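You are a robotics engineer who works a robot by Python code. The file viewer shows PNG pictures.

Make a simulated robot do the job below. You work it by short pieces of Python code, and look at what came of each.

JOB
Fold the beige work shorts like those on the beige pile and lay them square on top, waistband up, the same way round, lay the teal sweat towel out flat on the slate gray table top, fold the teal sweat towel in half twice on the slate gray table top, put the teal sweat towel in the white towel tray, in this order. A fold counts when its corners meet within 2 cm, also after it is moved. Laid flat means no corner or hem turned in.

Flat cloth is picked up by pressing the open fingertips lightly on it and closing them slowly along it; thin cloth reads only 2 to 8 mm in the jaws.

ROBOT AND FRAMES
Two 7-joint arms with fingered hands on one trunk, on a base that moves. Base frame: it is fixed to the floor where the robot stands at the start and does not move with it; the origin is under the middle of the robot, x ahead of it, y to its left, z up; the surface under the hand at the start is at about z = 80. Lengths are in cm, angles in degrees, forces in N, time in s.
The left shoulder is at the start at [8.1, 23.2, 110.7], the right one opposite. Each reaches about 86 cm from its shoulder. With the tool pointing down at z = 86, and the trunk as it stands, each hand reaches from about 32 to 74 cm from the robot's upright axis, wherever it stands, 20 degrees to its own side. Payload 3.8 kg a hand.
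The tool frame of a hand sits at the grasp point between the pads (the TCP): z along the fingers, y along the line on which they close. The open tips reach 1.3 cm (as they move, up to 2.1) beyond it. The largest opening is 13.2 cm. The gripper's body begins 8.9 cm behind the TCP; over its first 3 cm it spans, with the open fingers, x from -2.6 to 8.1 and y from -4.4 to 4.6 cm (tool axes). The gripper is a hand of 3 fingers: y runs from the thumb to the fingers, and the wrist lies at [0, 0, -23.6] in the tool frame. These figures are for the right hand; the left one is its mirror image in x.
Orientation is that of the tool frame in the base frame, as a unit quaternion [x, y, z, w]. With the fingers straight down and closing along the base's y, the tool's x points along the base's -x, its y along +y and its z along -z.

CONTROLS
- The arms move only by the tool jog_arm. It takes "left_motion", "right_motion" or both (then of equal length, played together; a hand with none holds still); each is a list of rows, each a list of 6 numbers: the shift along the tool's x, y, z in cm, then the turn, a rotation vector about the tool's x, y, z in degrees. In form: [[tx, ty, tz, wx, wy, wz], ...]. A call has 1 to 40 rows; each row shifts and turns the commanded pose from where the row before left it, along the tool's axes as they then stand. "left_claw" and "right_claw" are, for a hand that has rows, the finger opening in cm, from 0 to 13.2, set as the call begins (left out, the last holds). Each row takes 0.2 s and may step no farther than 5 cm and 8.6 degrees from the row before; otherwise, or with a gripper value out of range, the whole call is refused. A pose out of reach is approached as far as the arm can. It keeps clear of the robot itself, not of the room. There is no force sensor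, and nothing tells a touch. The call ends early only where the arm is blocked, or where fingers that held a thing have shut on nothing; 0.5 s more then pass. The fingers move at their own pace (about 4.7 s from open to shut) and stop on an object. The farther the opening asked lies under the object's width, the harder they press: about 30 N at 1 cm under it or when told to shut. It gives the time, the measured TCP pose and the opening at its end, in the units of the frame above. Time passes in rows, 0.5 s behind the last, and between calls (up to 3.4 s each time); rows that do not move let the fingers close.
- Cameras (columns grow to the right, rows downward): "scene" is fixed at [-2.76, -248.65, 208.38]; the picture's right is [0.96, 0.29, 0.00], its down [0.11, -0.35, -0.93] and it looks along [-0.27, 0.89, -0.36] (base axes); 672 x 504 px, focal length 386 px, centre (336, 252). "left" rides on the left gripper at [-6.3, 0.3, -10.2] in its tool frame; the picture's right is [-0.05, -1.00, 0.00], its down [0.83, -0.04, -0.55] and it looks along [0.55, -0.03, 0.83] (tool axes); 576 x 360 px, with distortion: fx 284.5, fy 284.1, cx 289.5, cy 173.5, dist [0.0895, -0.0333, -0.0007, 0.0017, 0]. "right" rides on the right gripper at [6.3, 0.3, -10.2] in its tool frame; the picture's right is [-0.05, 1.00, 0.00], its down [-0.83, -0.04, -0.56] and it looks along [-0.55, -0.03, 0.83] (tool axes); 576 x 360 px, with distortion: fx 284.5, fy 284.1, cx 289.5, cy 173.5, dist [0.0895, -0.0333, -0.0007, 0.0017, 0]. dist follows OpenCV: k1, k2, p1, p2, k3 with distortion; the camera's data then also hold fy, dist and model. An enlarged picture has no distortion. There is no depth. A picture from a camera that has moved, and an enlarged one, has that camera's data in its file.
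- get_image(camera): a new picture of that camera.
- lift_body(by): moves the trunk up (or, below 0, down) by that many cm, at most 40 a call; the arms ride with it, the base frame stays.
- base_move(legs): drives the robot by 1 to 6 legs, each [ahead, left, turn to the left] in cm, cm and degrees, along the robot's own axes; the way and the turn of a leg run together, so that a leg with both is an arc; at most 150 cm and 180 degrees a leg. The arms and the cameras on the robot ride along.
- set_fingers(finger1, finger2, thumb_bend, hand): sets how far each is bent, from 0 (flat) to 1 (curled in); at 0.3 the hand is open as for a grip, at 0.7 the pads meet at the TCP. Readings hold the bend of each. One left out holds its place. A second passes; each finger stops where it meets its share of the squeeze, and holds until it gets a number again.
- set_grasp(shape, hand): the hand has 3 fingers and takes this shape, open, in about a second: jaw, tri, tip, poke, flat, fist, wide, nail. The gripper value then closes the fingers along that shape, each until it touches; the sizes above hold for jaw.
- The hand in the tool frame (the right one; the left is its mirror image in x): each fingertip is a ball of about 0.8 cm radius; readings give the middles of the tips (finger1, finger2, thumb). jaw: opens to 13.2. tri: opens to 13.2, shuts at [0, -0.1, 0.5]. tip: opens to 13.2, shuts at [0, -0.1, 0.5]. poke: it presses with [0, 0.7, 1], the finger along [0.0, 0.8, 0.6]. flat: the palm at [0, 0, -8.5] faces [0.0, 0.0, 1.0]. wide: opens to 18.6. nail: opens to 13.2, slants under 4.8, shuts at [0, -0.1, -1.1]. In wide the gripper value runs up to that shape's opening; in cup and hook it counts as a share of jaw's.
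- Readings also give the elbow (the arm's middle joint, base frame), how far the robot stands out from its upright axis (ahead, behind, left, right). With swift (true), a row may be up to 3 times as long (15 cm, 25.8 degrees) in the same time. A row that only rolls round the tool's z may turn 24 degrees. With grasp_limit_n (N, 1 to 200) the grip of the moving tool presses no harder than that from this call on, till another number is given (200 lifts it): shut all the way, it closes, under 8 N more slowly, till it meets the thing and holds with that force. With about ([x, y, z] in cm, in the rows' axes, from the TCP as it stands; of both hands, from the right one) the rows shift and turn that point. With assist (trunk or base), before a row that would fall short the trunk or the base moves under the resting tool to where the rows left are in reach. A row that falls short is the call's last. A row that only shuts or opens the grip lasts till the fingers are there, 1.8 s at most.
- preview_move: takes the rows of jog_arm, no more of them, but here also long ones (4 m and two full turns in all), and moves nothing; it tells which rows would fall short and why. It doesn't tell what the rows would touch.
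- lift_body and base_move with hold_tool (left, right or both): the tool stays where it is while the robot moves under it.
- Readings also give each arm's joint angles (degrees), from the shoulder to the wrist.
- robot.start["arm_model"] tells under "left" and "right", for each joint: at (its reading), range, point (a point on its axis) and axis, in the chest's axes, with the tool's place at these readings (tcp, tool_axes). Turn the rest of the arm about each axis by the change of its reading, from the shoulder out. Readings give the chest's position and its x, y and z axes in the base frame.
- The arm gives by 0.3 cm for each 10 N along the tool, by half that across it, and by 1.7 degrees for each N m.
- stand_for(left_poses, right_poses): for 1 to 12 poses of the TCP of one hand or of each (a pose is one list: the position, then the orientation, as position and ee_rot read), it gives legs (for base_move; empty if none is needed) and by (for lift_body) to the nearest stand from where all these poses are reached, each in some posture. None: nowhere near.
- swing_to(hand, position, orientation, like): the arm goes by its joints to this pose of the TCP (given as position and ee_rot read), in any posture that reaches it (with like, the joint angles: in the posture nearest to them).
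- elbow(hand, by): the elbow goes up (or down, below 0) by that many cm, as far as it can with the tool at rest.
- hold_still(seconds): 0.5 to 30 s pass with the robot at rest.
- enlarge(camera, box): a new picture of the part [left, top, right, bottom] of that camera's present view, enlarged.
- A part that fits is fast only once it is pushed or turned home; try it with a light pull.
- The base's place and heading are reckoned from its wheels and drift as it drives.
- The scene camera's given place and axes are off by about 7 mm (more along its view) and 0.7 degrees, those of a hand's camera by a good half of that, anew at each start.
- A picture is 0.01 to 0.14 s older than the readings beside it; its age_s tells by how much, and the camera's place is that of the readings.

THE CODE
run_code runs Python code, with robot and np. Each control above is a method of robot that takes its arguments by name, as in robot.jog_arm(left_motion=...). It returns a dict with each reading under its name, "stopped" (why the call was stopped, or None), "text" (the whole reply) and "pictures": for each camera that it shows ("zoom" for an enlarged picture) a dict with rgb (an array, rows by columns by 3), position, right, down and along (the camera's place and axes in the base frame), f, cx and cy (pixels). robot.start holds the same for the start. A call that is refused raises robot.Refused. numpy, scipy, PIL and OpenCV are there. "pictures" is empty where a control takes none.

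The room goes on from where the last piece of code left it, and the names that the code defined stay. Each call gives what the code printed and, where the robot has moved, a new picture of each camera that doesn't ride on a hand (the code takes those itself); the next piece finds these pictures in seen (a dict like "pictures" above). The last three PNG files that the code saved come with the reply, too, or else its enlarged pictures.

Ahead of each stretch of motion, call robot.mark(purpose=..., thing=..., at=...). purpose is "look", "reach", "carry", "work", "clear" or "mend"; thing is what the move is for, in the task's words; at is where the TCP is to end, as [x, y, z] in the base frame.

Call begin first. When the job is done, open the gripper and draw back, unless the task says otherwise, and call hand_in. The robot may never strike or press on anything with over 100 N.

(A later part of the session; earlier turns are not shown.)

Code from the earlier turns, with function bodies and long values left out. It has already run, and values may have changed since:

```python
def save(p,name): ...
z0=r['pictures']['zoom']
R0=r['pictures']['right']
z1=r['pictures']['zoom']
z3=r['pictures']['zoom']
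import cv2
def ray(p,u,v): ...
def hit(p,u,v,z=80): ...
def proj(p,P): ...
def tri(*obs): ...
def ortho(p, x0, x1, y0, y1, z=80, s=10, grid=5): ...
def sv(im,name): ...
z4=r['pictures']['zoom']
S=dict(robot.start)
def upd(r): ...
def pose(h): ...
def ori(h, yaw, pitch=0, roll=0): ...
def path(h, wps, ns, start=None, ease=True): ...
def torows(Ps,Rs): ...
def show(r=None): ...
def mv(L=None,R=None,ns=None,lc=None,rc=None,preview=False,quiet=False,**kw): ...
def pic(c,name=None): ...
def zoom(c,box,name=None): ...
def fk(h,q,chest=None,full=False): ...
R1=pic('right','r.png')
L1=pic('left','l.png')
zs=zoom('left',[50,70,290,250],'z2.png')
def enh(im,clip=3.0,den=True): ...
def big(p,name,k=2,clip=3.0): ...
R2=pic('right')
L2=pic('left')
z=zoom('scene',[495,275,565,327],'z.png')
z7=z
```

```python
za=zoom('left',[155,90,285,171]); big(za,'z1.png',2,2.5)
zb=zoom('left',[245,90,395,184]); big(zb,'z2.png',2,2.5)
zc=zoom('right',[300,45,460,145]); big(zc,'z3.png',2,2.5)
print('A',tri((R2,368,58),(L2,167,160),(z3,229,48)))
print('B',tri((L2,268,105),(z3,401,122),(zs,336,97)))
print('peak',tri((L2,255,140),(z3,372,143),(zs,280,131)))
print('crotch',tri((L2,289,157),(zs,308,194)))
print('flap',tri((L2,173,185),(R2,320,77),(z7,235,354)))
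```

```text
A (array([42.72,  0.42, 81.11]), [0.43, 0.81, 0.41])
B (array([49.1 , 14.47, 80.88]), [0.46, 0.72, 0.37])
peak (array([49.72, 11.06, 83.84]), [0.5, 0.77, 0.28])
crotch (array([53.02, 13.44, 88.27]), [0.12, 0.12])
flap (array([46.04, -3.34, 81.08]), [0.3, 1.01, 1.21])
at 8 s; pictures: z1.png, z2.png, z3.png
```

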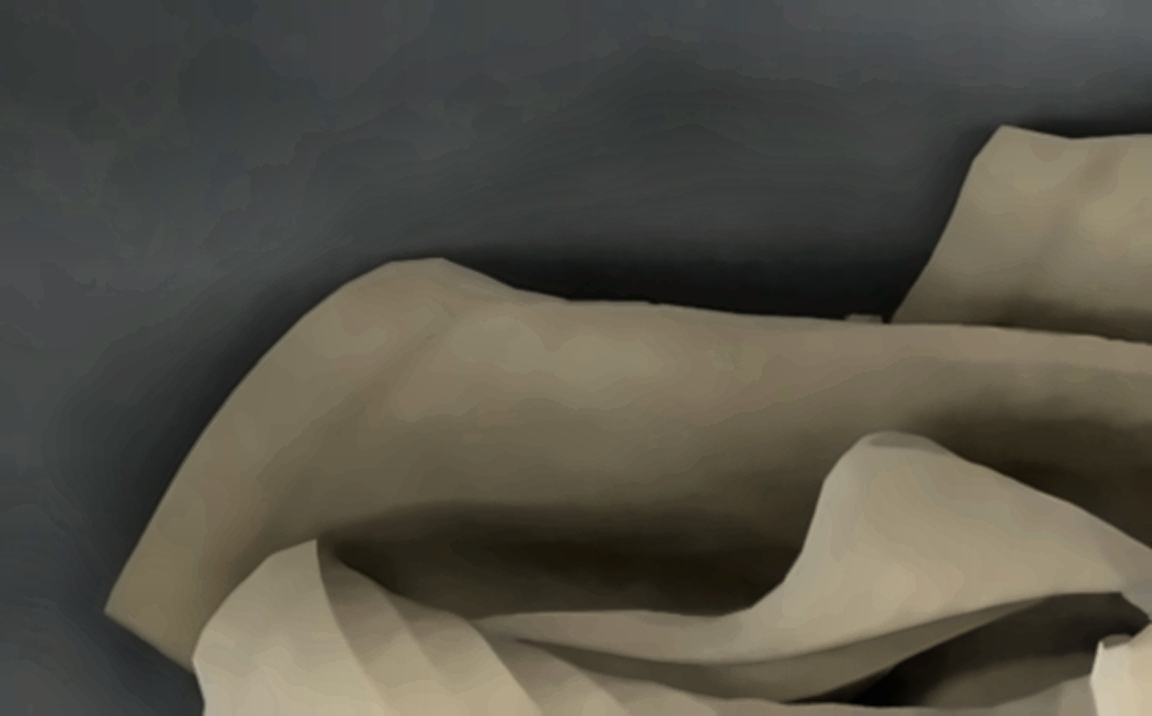

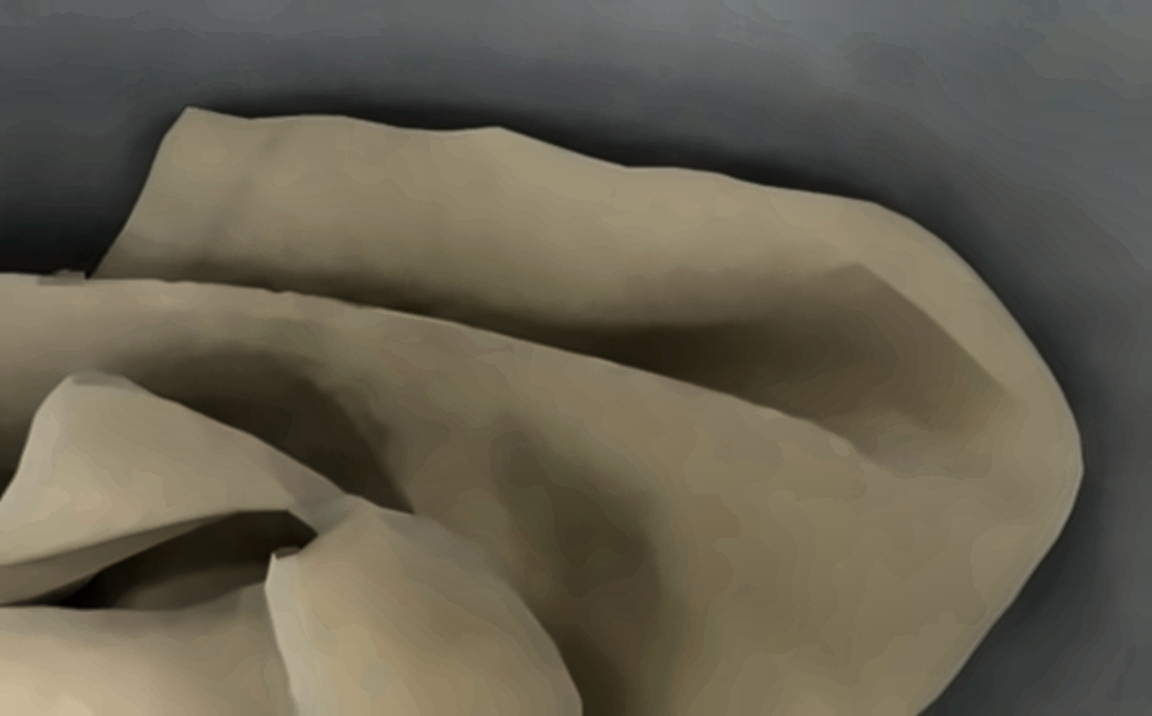

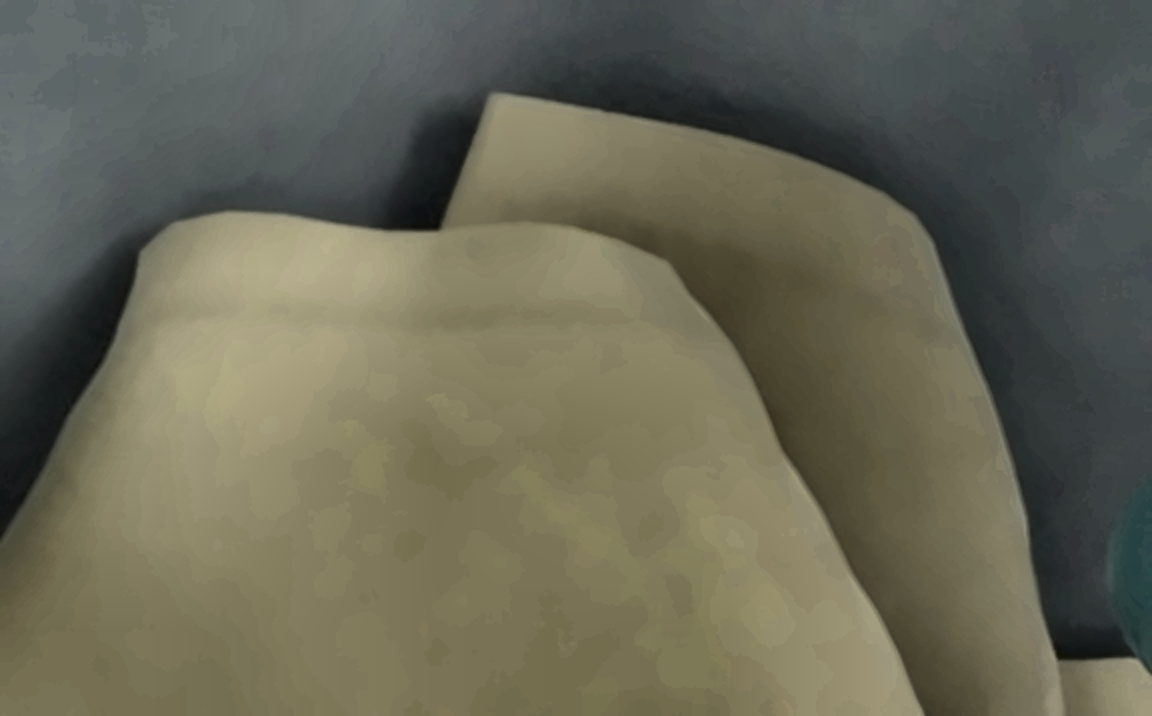

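```python
za=zoom('left',[235,185,385,279]); sv(cv2.resize(enh(za['rgb'],2.0,False),None,fx=2,fy=2,interpolation=cv2.INTER_CUBIC),'z1.png')
zb=zoom('right',[245,150,405,250]); sv(cv2.resize(enh(zb['rgb'],2.0,False),None,fx=2,fy=2,interpolation=cv2.INTER_CUBIC),'z2.png')
zc=zoom('scene',[508,286,556,322]); sv(cv2.resize(enh(zc['rgb'],2.0,False),None,fx=1.6,fy=1.6,interpolation=cv2.INTER_CUBIC),'z3.png')
```

```text
at 8 s; pictures: z1.png, z2.png, z3.png
```

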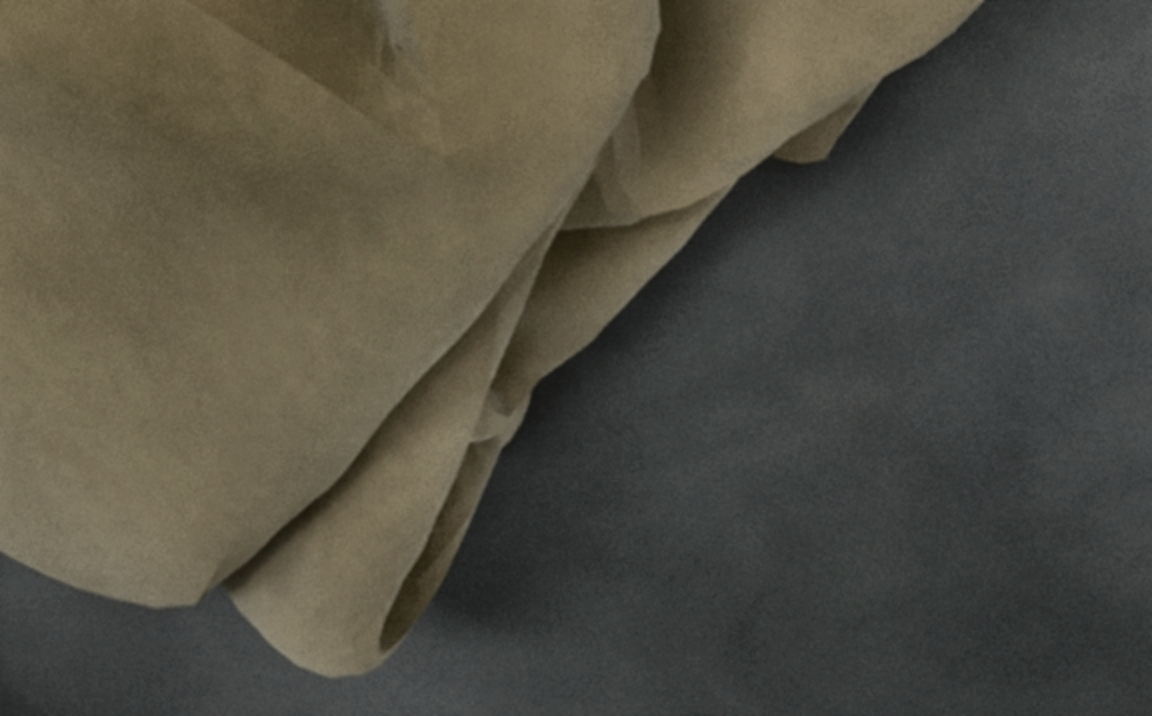

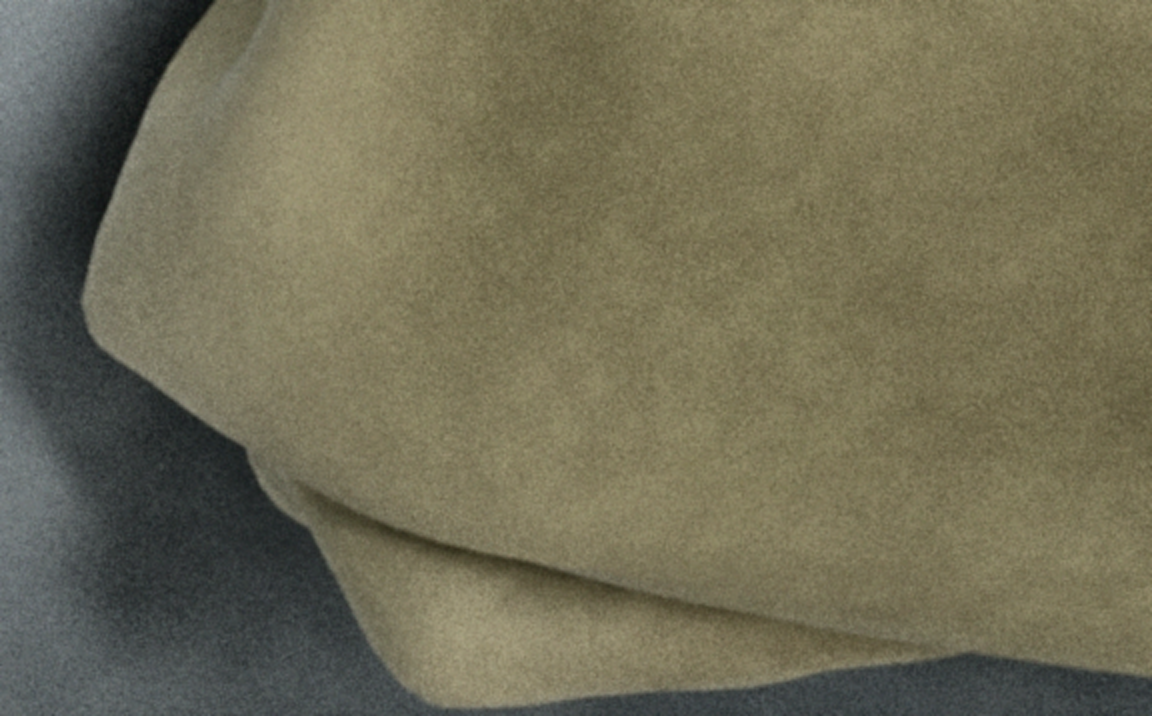

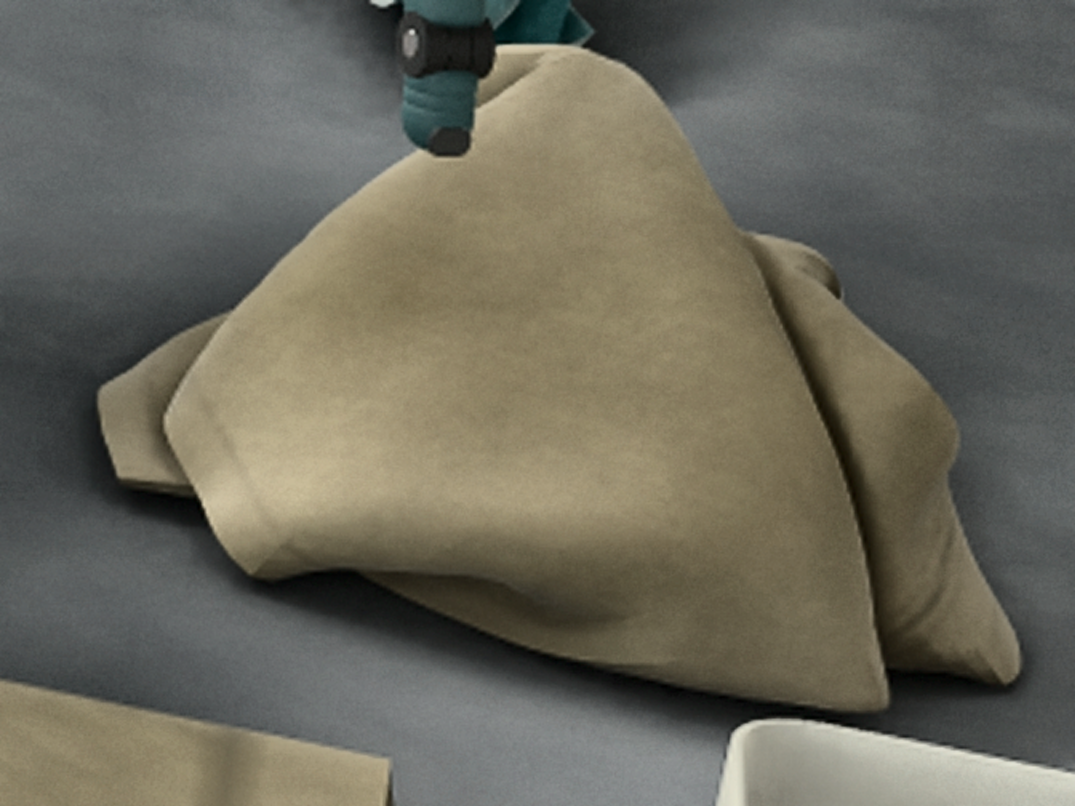

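```python
robot.mark(purpose='reach',thing='leg hems of the beige work shorts',at=[46.8,-2.6,81])
mv(L=[([50.3,14.2,89],ori('left',-63))],R=[([46.8,-2.8,89],ori('right',0))],ns=[12],lc=5.5,rc=5.5)
R3=pic('right'); L3=pic('left')
def over(p,pts,name,k=2,clip=2.0,col=(255,0,0)):
    im=cv2.resize(enh(p['rgb'],clip,False),None,fx=k,fy=k,interpolation=cv2.INTER_CUBIC)
    if len(pts):
        for i,(u,v) in enumerate(proj(p,pts)):
            c=(int((u+.5)*k),int((v+.5)*k)); cv2.circle(im,c,5,col,1); cv2.putText(im,str(i),(c[0]+6,c[1]-4),cv2.FONT_HERSHEY_SIMPLEX,0.45,col,1)
    sv(im,name)
def tips(h):
    p,R=pose(h); return p+R.apply(np.array(S[h+'_fingertips']))
def drop(P,z): P=np.array(P); P[:,2]=z; return P
over(R3,np.vstack([tips('right'),drop(tips('right'),82)]),'r.png'); over(L3,np.vstack([tips('left'),drop(tips('left'),80.5)]),'l.png')
```

```text
left [50.34 14.16 89.  ] y [-0.89 -0.45  0.  ] z [ 0. -0. -1.] w 5.44 j [128.1, 62.3, -99.2, 103.6, -73.8, 74.3, 90.7] tips [[-1.2, 3.48, 0.52], [1.17, 3.49, 0.52], [-0.01, -3.58, 0.39]]
right [46.85 -2.86 88.99] y [-0.  1. -0.] z [ 0.  0. -1.] w 5.41 j [123.1, 47.0, -86.4, 102.1, 101.6, -80.6, -9.9] tips [[1.2, 3.52, 0.61], [-1.19, 3.49, 0.59], [0.01, -3.62, 0.41]]
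t 11.0 stopped None base [-0.22, -0.07, -0.1] chest [3.78, 0.0, 108.68]
at 11 s; pictures: scene, r.png, l.png
```

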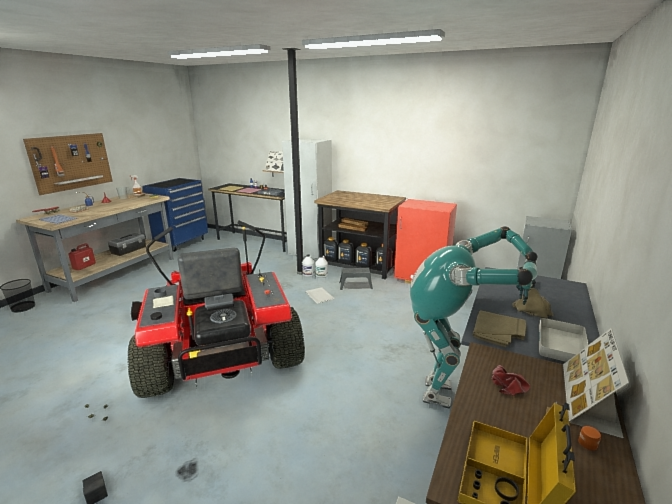

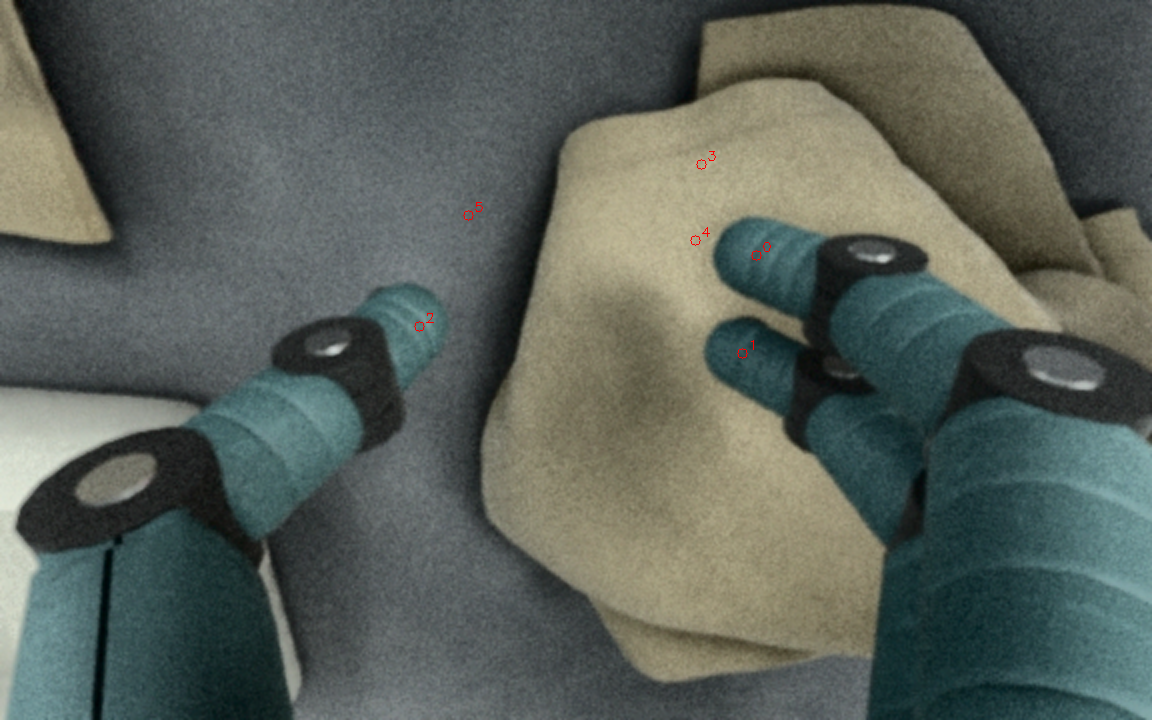

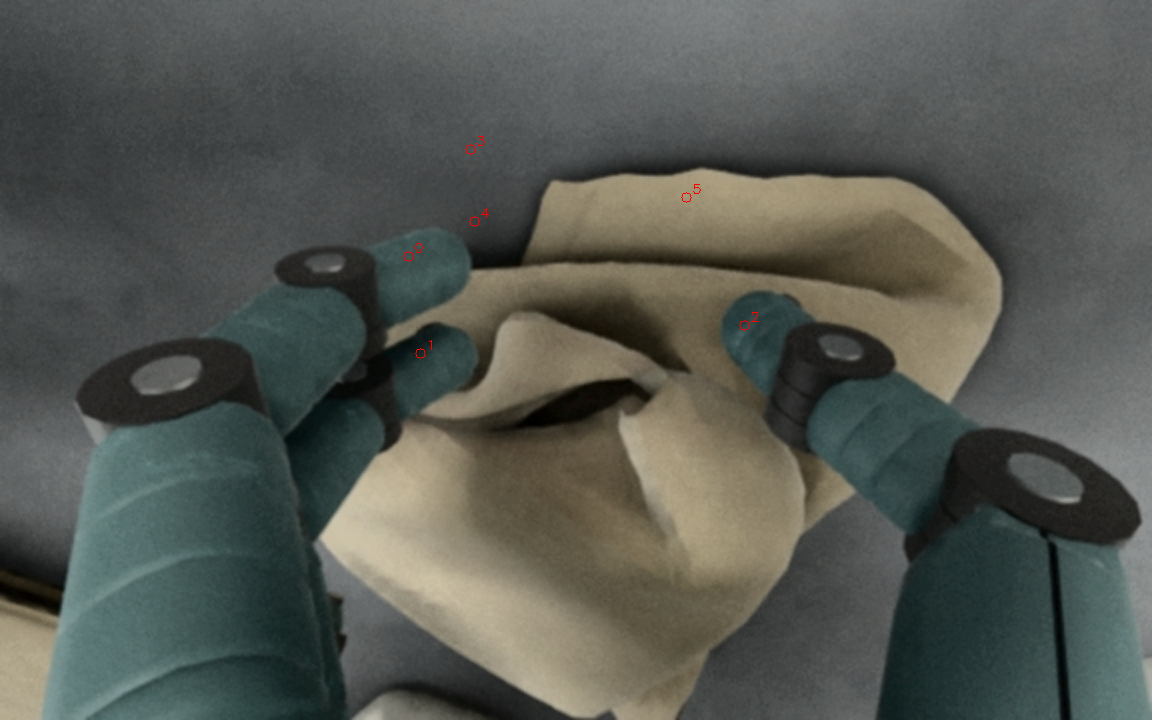

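```python
mv(L=[([52.0,14.1,85],None),([52.1,14.1,81.3],None)],R=[([47.3,-2.8,85.5],None),([47.3,-2.8,82.0],None)],ns=[3,5])
print(S['left_bend'],S['right_bend'])
R4=pic('right'); L4=pic('left')
over(R4,tips('right'),'r.png'); over(L4,tips('left'),'l.png')
```

```text
left [52.15 14.06 81.85] y [-0.89 -0.45 -0.01] z [ 0.01 -0.   -1.  ] w 5.5 j [120.1, 57.7, -101.2, 98.7, -79.8, 67.7, 89.9] tips [[-1.2, 3.48, 0.52], [1.17, 3.49, 0.52], [-0.01, -3.58, 0.39]]
right [47.22 -2.68 82.16] y [-0.    1.    0.01] z [ 0.    0.01 -1.  ] w 5.5 j [116.7, 44.0, -90.3, 100.6, 94.7, -74.6, -9.4] tips [[1.25, 3.43, 0.51], [-1.2, 3.45, 0.49], [-0.02, -3.69, 0.4]]
t 13.0 stopped None base [-0.22, -0.07, -0.1] chest [3.61, -0.01, 108.9]
[0.54, 0.53, 0.53] [0.54, 0.54, 0.53]
at 13 s; pictures: scene, r.png, l.png
```

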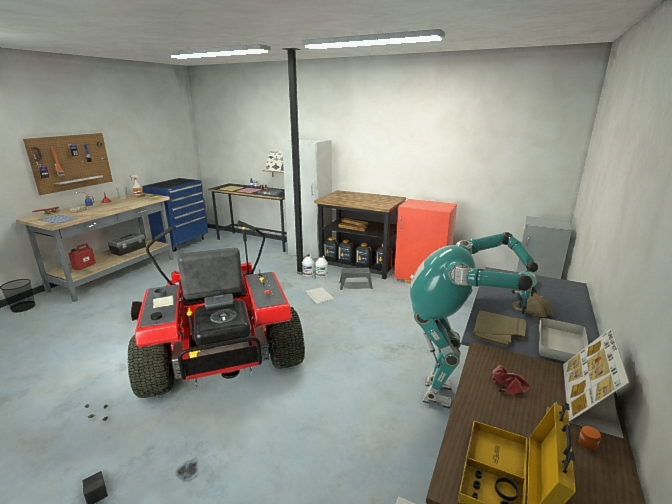

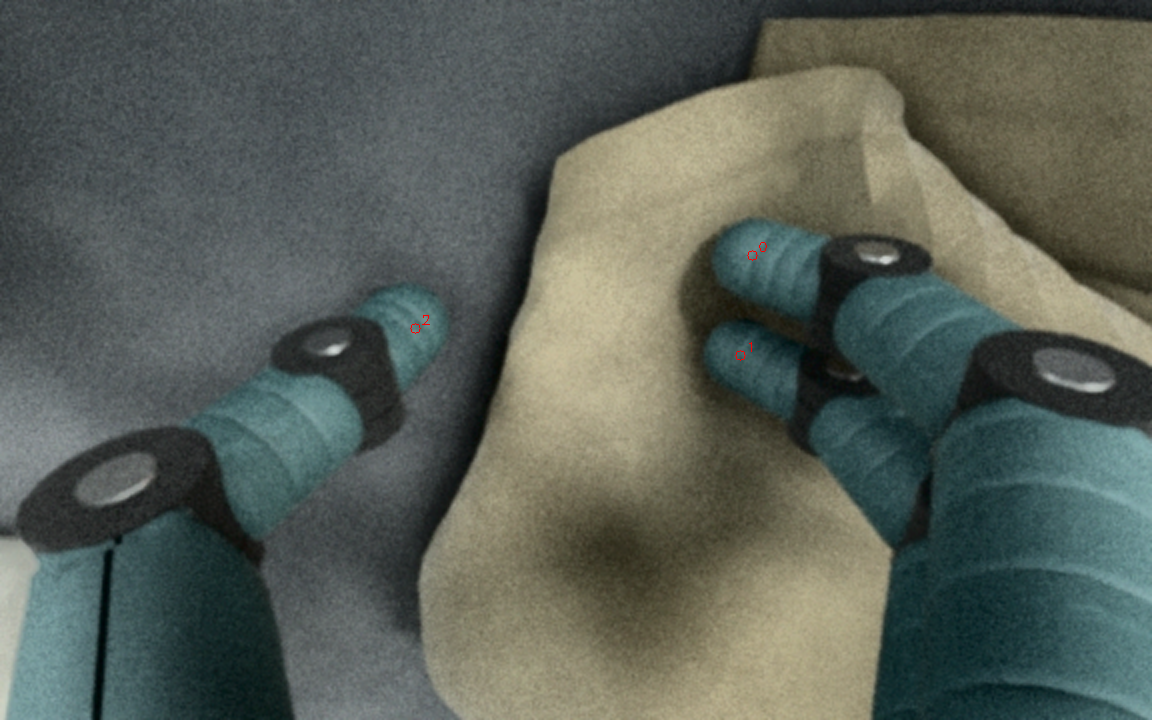

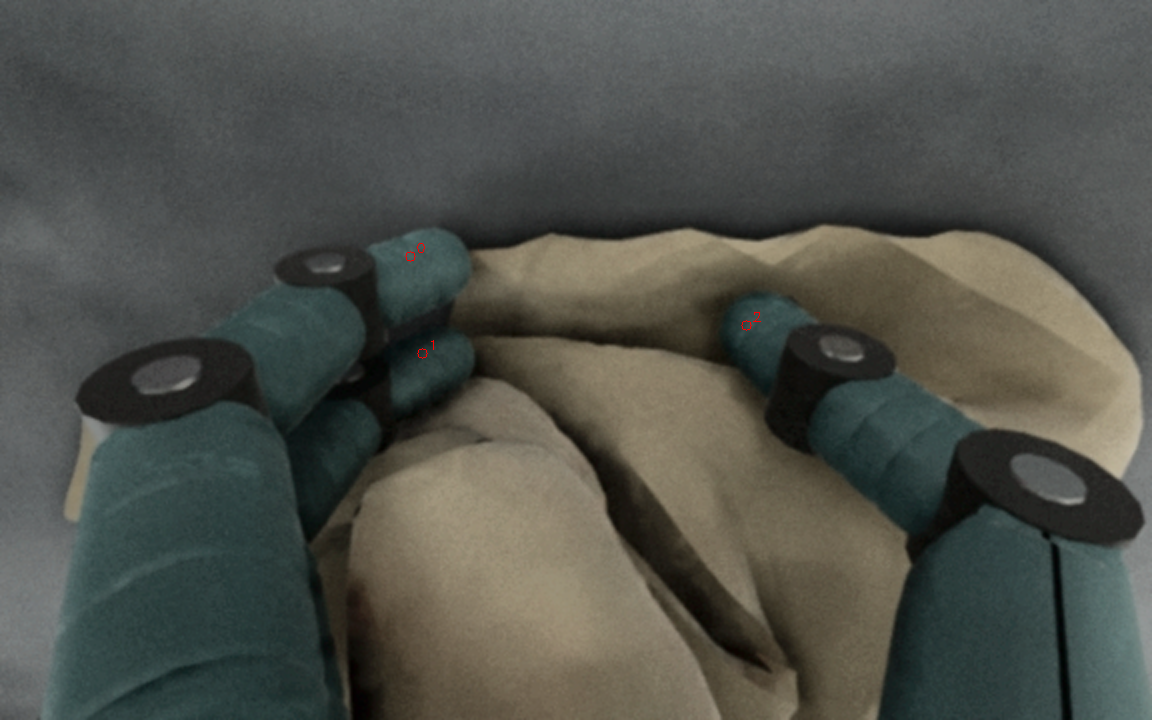

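```python
def grip(lc=None,rc=None,n=8,**kw):
    a={}
    if lc is not None: a['left_motion']=[[0]*6]*n; a['left_claw']=lc
    if rc is not None: a['right_motion']=[[0]*6]*n; a['right_claw']=rc
    r=upd(robot.jog_arm(**a,**kw)); show(); return r
grip(0,0)
robot.mark(purpose='work',thing='spread the beige work shorts',at=[46,-4,92])
mv(L=[([51,18,92],None)],R=[([46,-4,92],None)],ns=[8])
R5=pic('right'); L5=pic('left')
over(R5,[],'r.png'); over(L5,[],'l.png'); zoom('scene',[480,255,580,330],'z.png');
```

```text
left [52.2  14.   81.71] y [-0.89 -0.45 -0.01] z [ 0.01  0.   -1.  ] w 0.96 j [120.1, 57.6, -101.3, 98.7, -80.1, 67.6, 90.1] tips [[-1.18, -0.44, 0.22], [1.21, -0.28, 0.15], [0.03, -1.95, 0.21]]
right [47.27 -2.71 82.15] y [-0.01  1.    0.  ] z [ 0.  0. -1.] w 0.0 j [116.8, 43.9, -90.3, 100.5, 94.8, -74.8, -9.5] tips [[1.19, 0.37, 0.57], [-1.19, 0.59, 0.5], [0.01, -0.61, 0.32]]
t 20.1 stopped None base [-0.22, -0.07, -0.1] chest [3.65, -0.01, 108.89]
left [50.98 18.1  91.68] y [-0.89 -0.45 -0.  ] z [ 0.  0. -1.] w 0.9 j [128.9, 68.2, -98.1, 103.1, -72.2, 77.8, 84.8] tips [[-1.22, -0.37, 0.37], [1.21, -0.3, 0.17], [0.01, -1.96, 0.13]]
right [46.08 -4.06 91.87] y [-0.  1. -0.] z [ 0.  0. -1.] w 0.0 j [125.2, 50.1, -84.9, 104.6, 104.2, -82.8, -10.0] tips [[1.19, 0.37, 0.57], [-1.19, 0.59, 0.5], [0.01, -0.61, 0.32]]
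t 22.2 stopped None base [-0.22, -0.07, -0.1] chest [3.76, 0.01, 108.81]
at 23 s; pictures: scene, r.png, l.png, z.png
```

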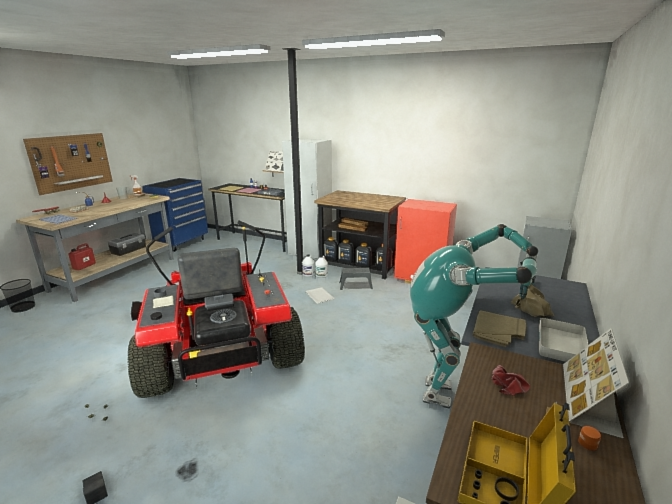

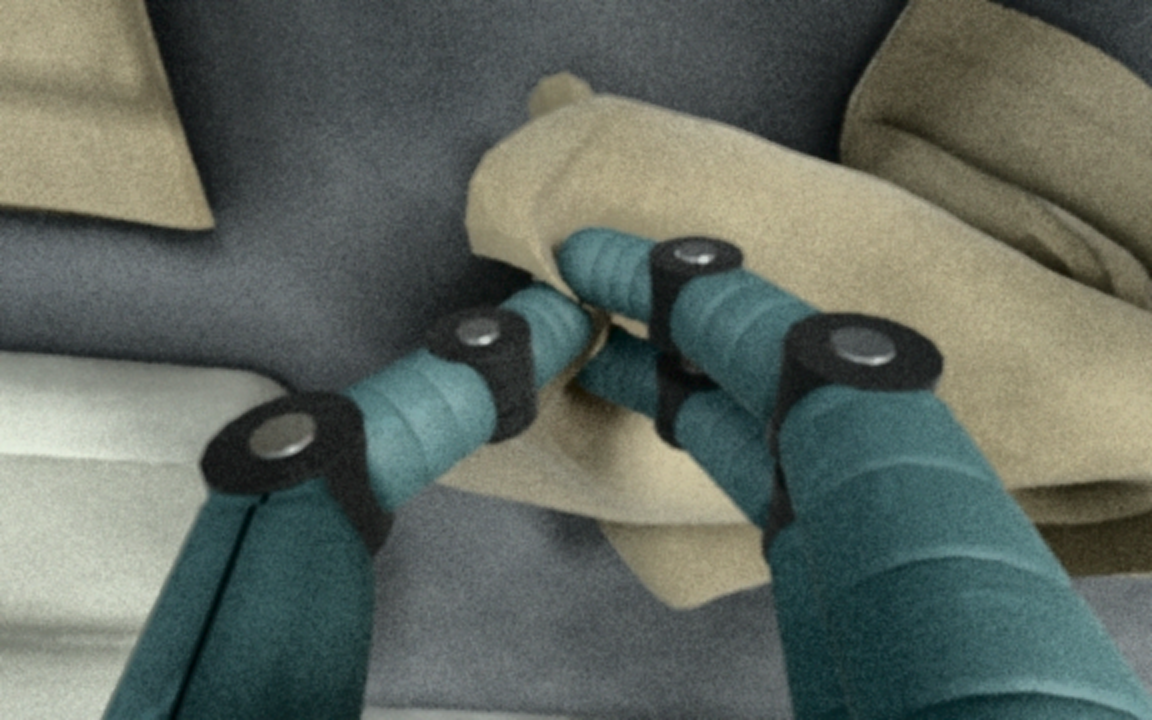

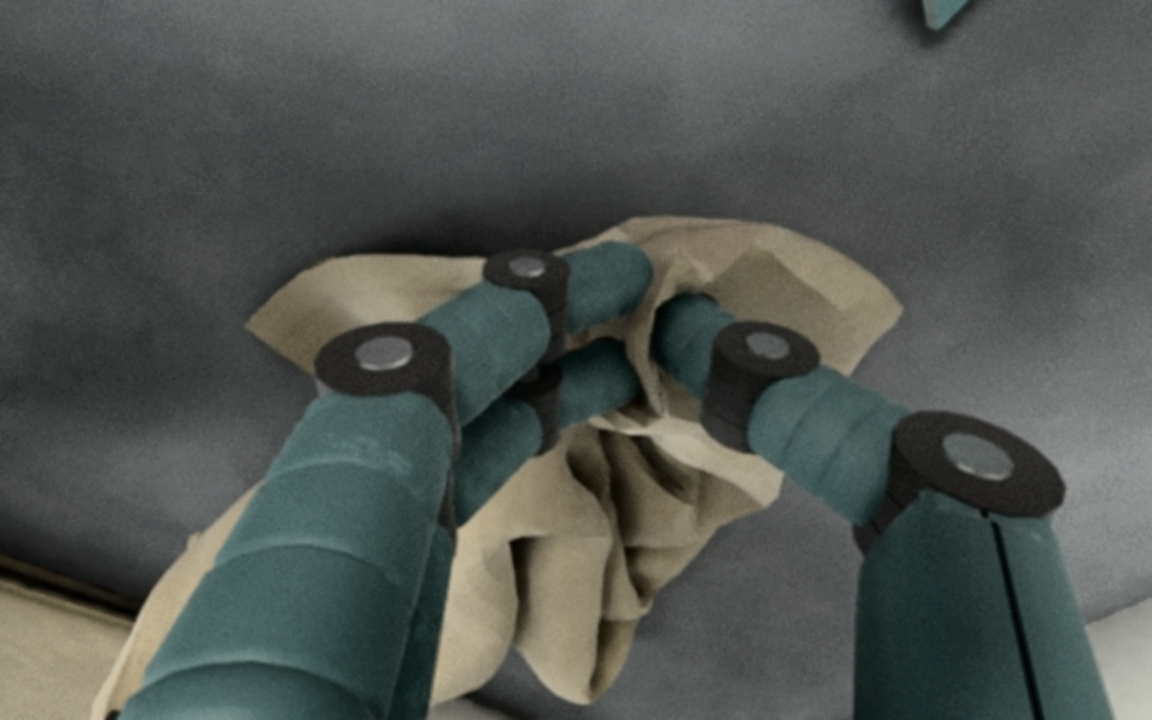

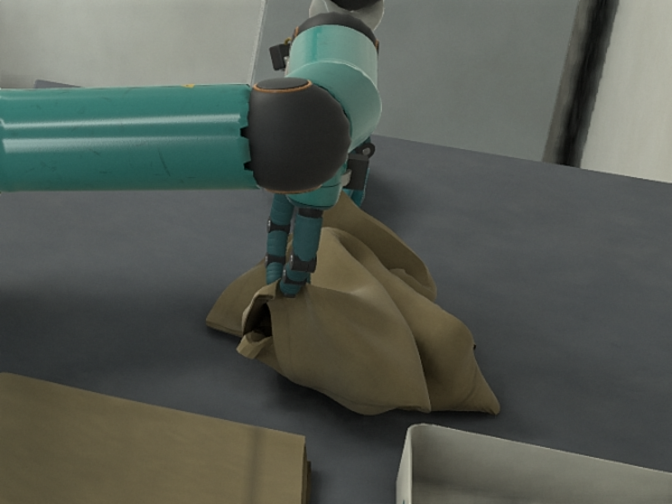

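```python
Lw=[([51,23,110],ori('left',-50,15)),([54,29,130],ori('left',-30,45))]
Rw=[([47,-7,110],ori('right',5,15)),([48,-10,130],ori('right',10,45))]
mv(L=Lw,R=Rw,ns=[8,10],preview=True);
```

```text
left_motion 18 max step 2.83 turn 3.59
right_motion 18 max step 2.74 turn 3.04
every row is in reach
left fingertips at the last pose, as now bent (base frame): [[53.6, 29.7, 128.8], [55.0, 28.9, 130.6], [55.0, 30.7, 129.8]]
right fingertips at the last pose, as now bent (base frame): [[47.3, -9.7, 128.8], [48.9, -9.2, 130.5], [48.2, -10.5, 129.8]]
at 23 s; pictures: scene
```

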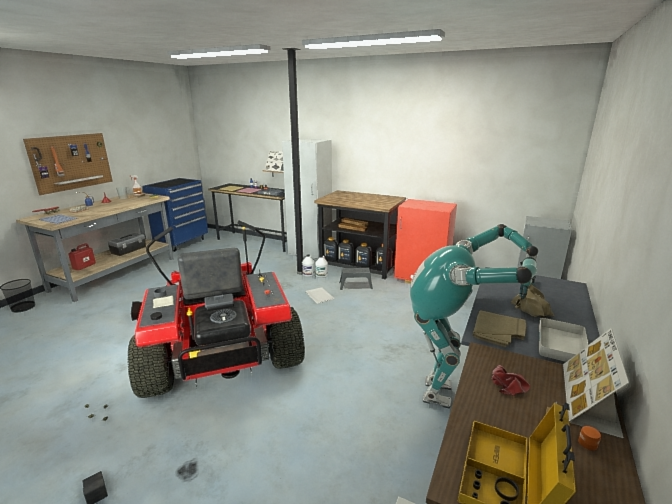

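```python
robot.mark(purpose='work',thing='spread the beige work shorts',at=[48,-10,130])
mv(L=Lw,R=Rw,ns=[8,10])
R5=pic('right'); L5=pic('left')
over(R5,[],'r.png',1); over(L5,[],'l.png',1); zz=zoom('scene',[450,200,620,340],'z.png');
```

```text
left [ 53.91  29.17 129.9 ] y [-0.5  -0.87  0.  ] z [ 0.62 -0.36 -0.7 ] w 0.86 j [153.7, 91.1, -80.3, 85.5, -66.5, 85.0, 95.9] tips [[-1.22, -0.37, 0.37], [1.21, -0.3, 0.17], [0.01, -1.96, 0.13]]
right [ 47.82  -9.98 130.05] y [-0.17  0.98 -0.01] z [ 0.7   0.12 -0.7 ] w 0.0 j [155.9, 66.8, -68.1, 101.4, 96.7, -97.5, -28.3] tips [[1.24, 0.41, 0.65], [-1.19, 0.59, 0.5], [-0.02, -0.54, 0.34]]
t 27.4 stopped None base [-0.22, -0.07, -0.1] chest [3.72, -0.01, 108.89]
at 28 s; pictures: scene, r.png, l.png, z.png
```

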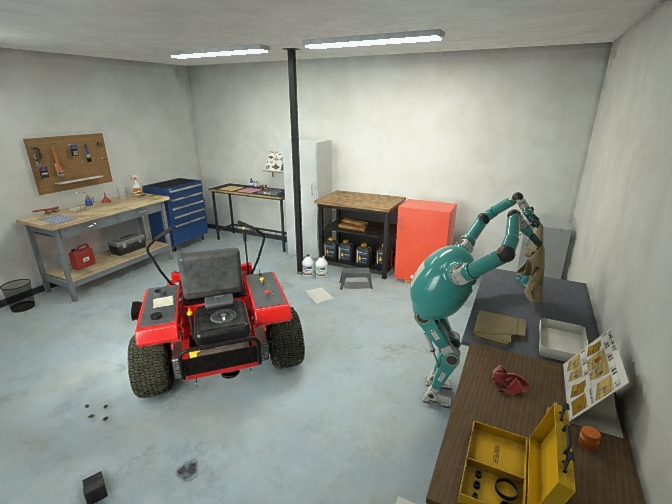

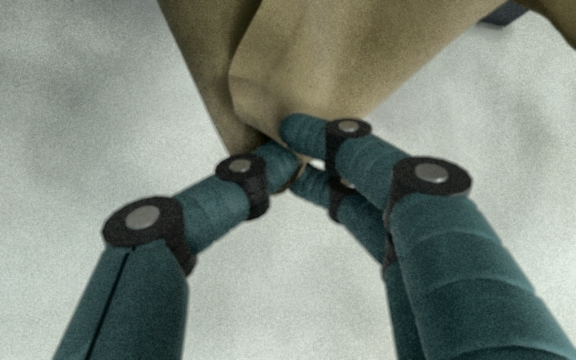

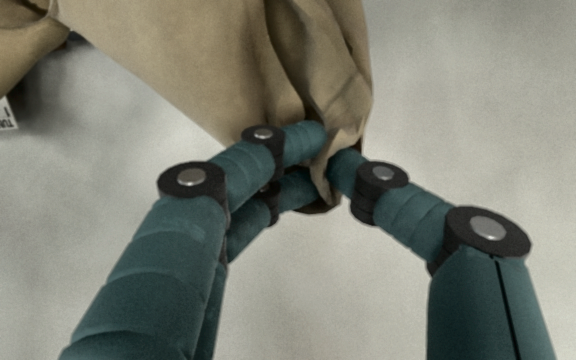

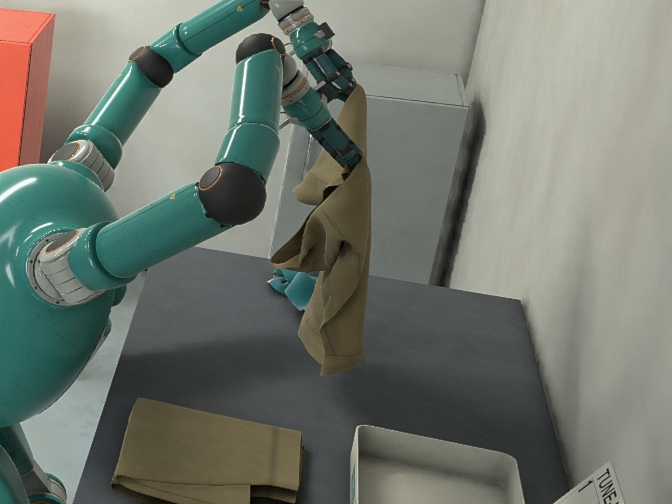

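```python
zz2=zoom('scene',[490,215,580,310]); sv(cv2.resize(enh(zz2['rgb'],2.0,False),None,fx=1.6,fy=1.6,interpolation=cv2.INTER_CUBIC),'z.png')
def hitx(p,u,v,ax,val):
    o,d=ray(p,u,v); return o+d*(val-o[ax])/d[ax]
for y in(-10,0,10): print(hitx(zz,322,375,1,y),hitx(zz,272,262,1,y),hitx(zz,365,360,1,y))
```

```text
[ 51.5  -10.    91.21] [ 40.38 -10.   111.18] [ 57.57 -10.    95.09]
[53.77  0.   86.3 ] [ 42.19   0.   107.11] [60.1  -0.   90.34]
[56.04 10.   81.39] [ 44.    10.   103.03] [62.62 10.   85.59]
at 31 s; pictures: z.png
```

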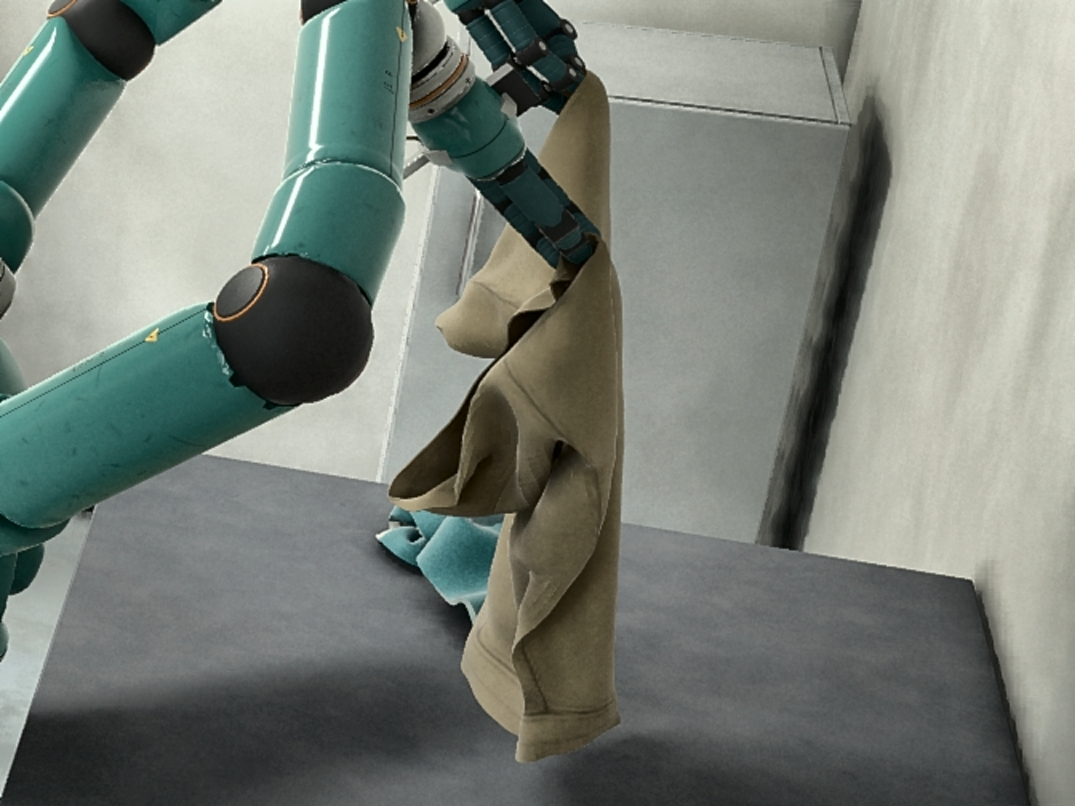

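```python
Lw=[([41,31,128],ori('left',-30,40)),([45,31,114],ori('left',-30,30)),([58,30,97],ori('left',-30,25)),([71,29,85],ori('left',-30,25))]
Rw=[([37,-7.5,128],ori('right',10,40)),([41,-7.5,114],ori('right',10,30)),([54,-8,97],ori('right',10,25)),([67,-9,85],ori('right',10,25))]
mv(L=Lw,R=Rw,ns=[9,8,9,9],preview=True);
```

```text
left_motion 35 max step 2.57 turn 1.25
right_motion 35 max step 2.57 turn 1.25
every row is in reach
left fingertips at the last pose, as now bent (base frame): [[70.2, 29.7, 84.1], [72.0, 28.6, 85.3], [71.9, 30.5, 84.7]]
right fingertips at the last pose, as now bent (base frame): [[66.1, -8.6, 83.9], [68.2, -8.1, 85.0], [67.2, -9.3, 84.7]]
at 31 s; pictures: scene
```

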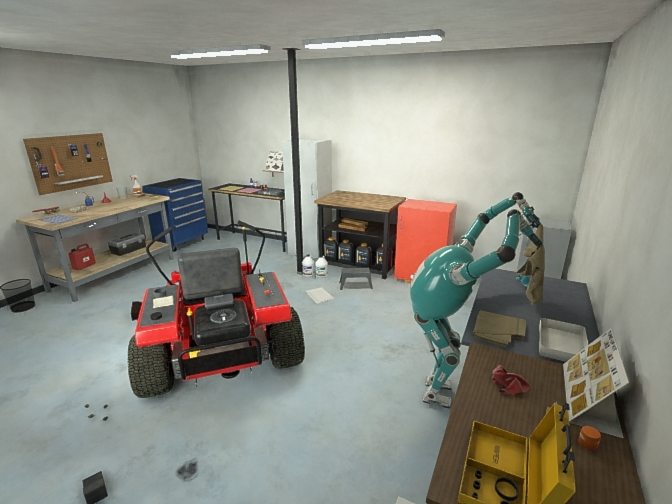

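```python
robot.mark(purpose='work',thing='spread the beige work shorts',at=[67,-7,85])
Lw=[([39,32,130],ori('left',-30,40)),([47,32,116],ori('left',-30,30)),([59,31,98],ori('left',-30,25)),([71,30,86],ori('left',-30,25))]
Rw=[([35,-6.5,130],ori('right',10,40)),([43,-6.5,116],ori('right',10,30)),([55,-7,98],ori('right',10,25)),([67,-7,85],ori('right',10,25))]
mv(L=Lw,R=Rw,ns=[10,9,9,9])
zz=zoom('scene',[465,260,585,350]); sv(cv2.resize(enh(zz['rgb'],2.0,False),None,fx=1.6,fy=1.6,interpolation=cv2.INTER_CUBIC),'z.png')
sv(enh(ortho(zz,15,90,-30,60,z=81,s=10),2.0,False),'o1.png')
```

```text
left [70.92 29.87 85.96] y [-0.5  -0.87  0.  ] z [ 0.37 -0.22 -0.91] w 0.86 j [105.5, 67.1, -83.9, 66.5, -76.2, 56.2, 80.5] tips [[-1.22, -0.37, 0.37], [1.21, -0.3, 0.17], [0.01, -1.96, 0.13]]
right [66.96 -6.81 84.88] y [-0.17  0.99  0.01] z [ 0.42  0.08 -0.91] w 0.0 j [114.4, 45.8, -88.7, 80.9, 77.0, -62.2, -33.7] tips [[1.23, 0.4, 0.43], [-1.19, 0.59, 0.5], [-0.02, -0.54, 0.34]]
t 39.2 stopped None base [-0.22, -0.07, -0.1] chest [3.74, -0.03, 108.82]
at 39 s; pictures: scene, z.png, o1.png
```

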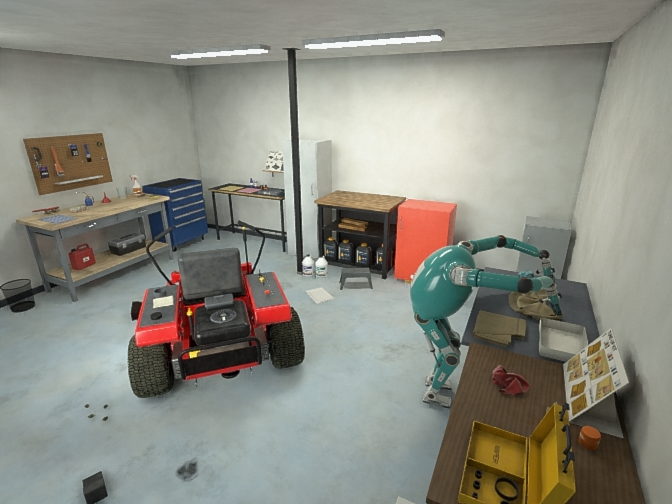

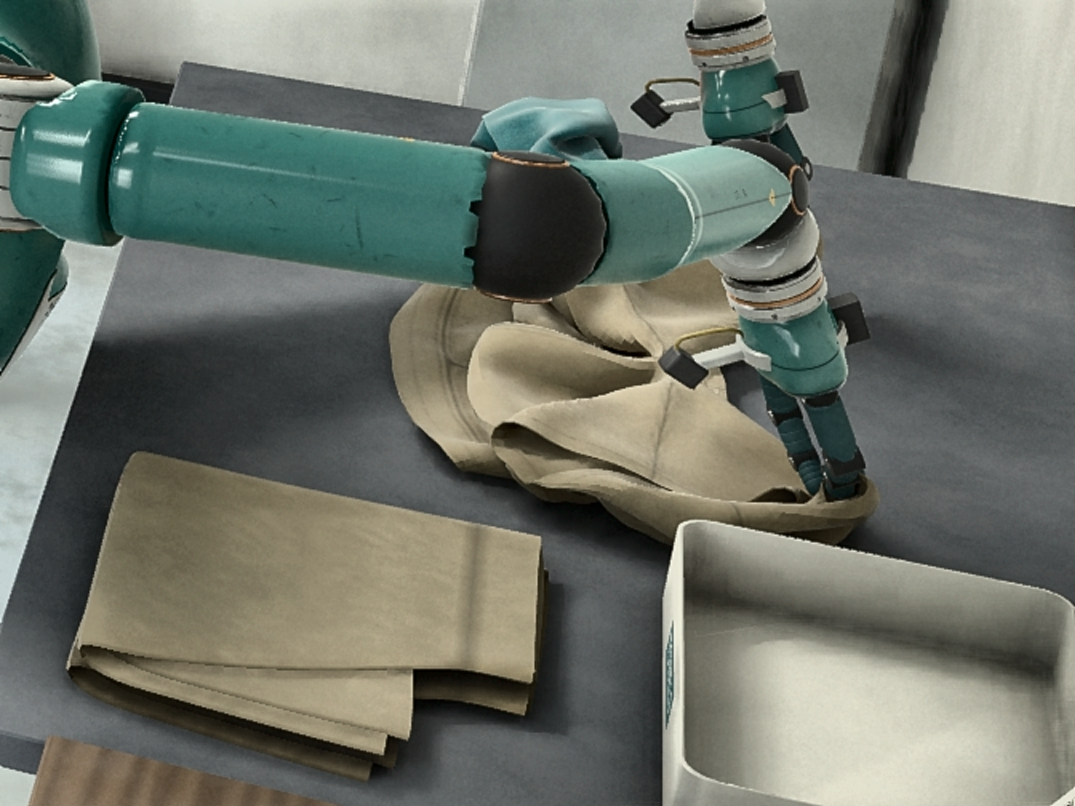

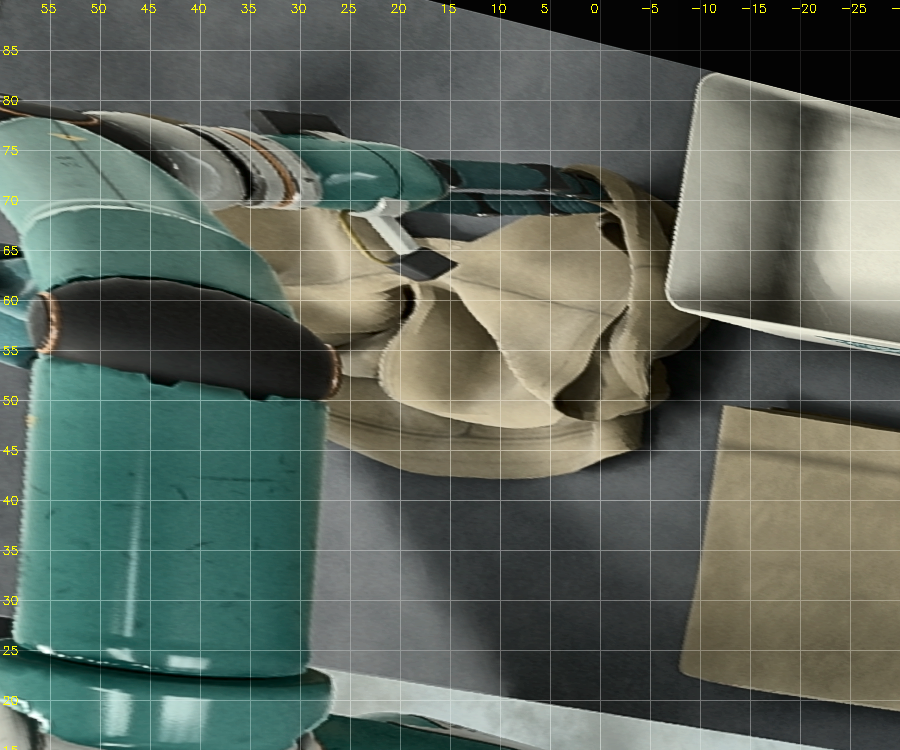

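```python
robot.mark(purpose='clear',thing='beige work shorts',at=[66,-7,96])
grip(6,6,n=4)
robot.mark(purpose='reach',thing='waist corners of the beige work shorts',at=[41,-4,103])
mv(L=[([69,30,97],None),([44,28,104],ori('left',-25,-5))],R=[([65,-7,96],None),([41,-4,103],ori('right',15,-5))],ns=[6,12],lc=11,rc=11)
R5=pic('right'); L5=pic('left')
over(R5,[],'r.png',2); over(L5,[],'l.png',2)
zz=zoom('scene',[480,270,580,345]); sv(cv2.resize(enh(zz['rgb'],2.0,False),None,fx=1.6,fy=1.6,interpolation=cv2.INTER_CUBIC),'z.png')
```

```text
left [70.87 29.89 85.89] y [-0.5  -0.87  0.  ] z [ 0.37 -0.22 -0.91] w 5.98 j [105.4, 67.2, -84.0, 66.7, -76.4, 56.0, 80.7] tips [[-1.2, 3.84, 0.64], [1.25, 3.72, 0.54], [0.03, -3.93, 0.4]]
right [66.95 -6.83 84.93] y [-0.17  0.99  0.01] z [ 0.42  0.08 -0.91] w 5.98 j [114.4, 45.8, -88.7, 81.0, 77.0, -62.2, -33.6] tips [[1.23, 3.87, 0.5], [-1.21, 3.81, 0.54], [0.03, -3.9, 0.38]]
t 41.0 stopped None base [-0.22, -0.07, -0.1] chest [3.73, -0.02, 108.82]
left [ 44.01  28.01 104.19] y [-0.42 -0.91 -0.  ] z [-0.08  0.04 -1.  ] w 10.78 j [133.9, 86.1, -85.1, 107.0, -63.2, 102.7, 116.0] tips [[-1.16, 6.32, 0.5], [1.13, 6.2, 0.59], [-0.01, -6.34, 0.44]]
right [ 40.97  -3.93 103.07] y [-0.26  0.97 -0.  ] z [-0.09 -0.02 -1.  ] w 10.88 j [134.2, 51.5, -76.7, 103.2, 119.6, -95.6, -22.2] tips [[1.17, 6.3, 0.6], [-1.19, 6.31, 0.6], [-0.01, -6.4, 0.47]]
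t 45.1 stopped None base [-0.22, -0.07, -0.1] chest [3.75, -0.02, 108.77]
at 45 s; pictures: scene, r.png, l.png, z.png
```

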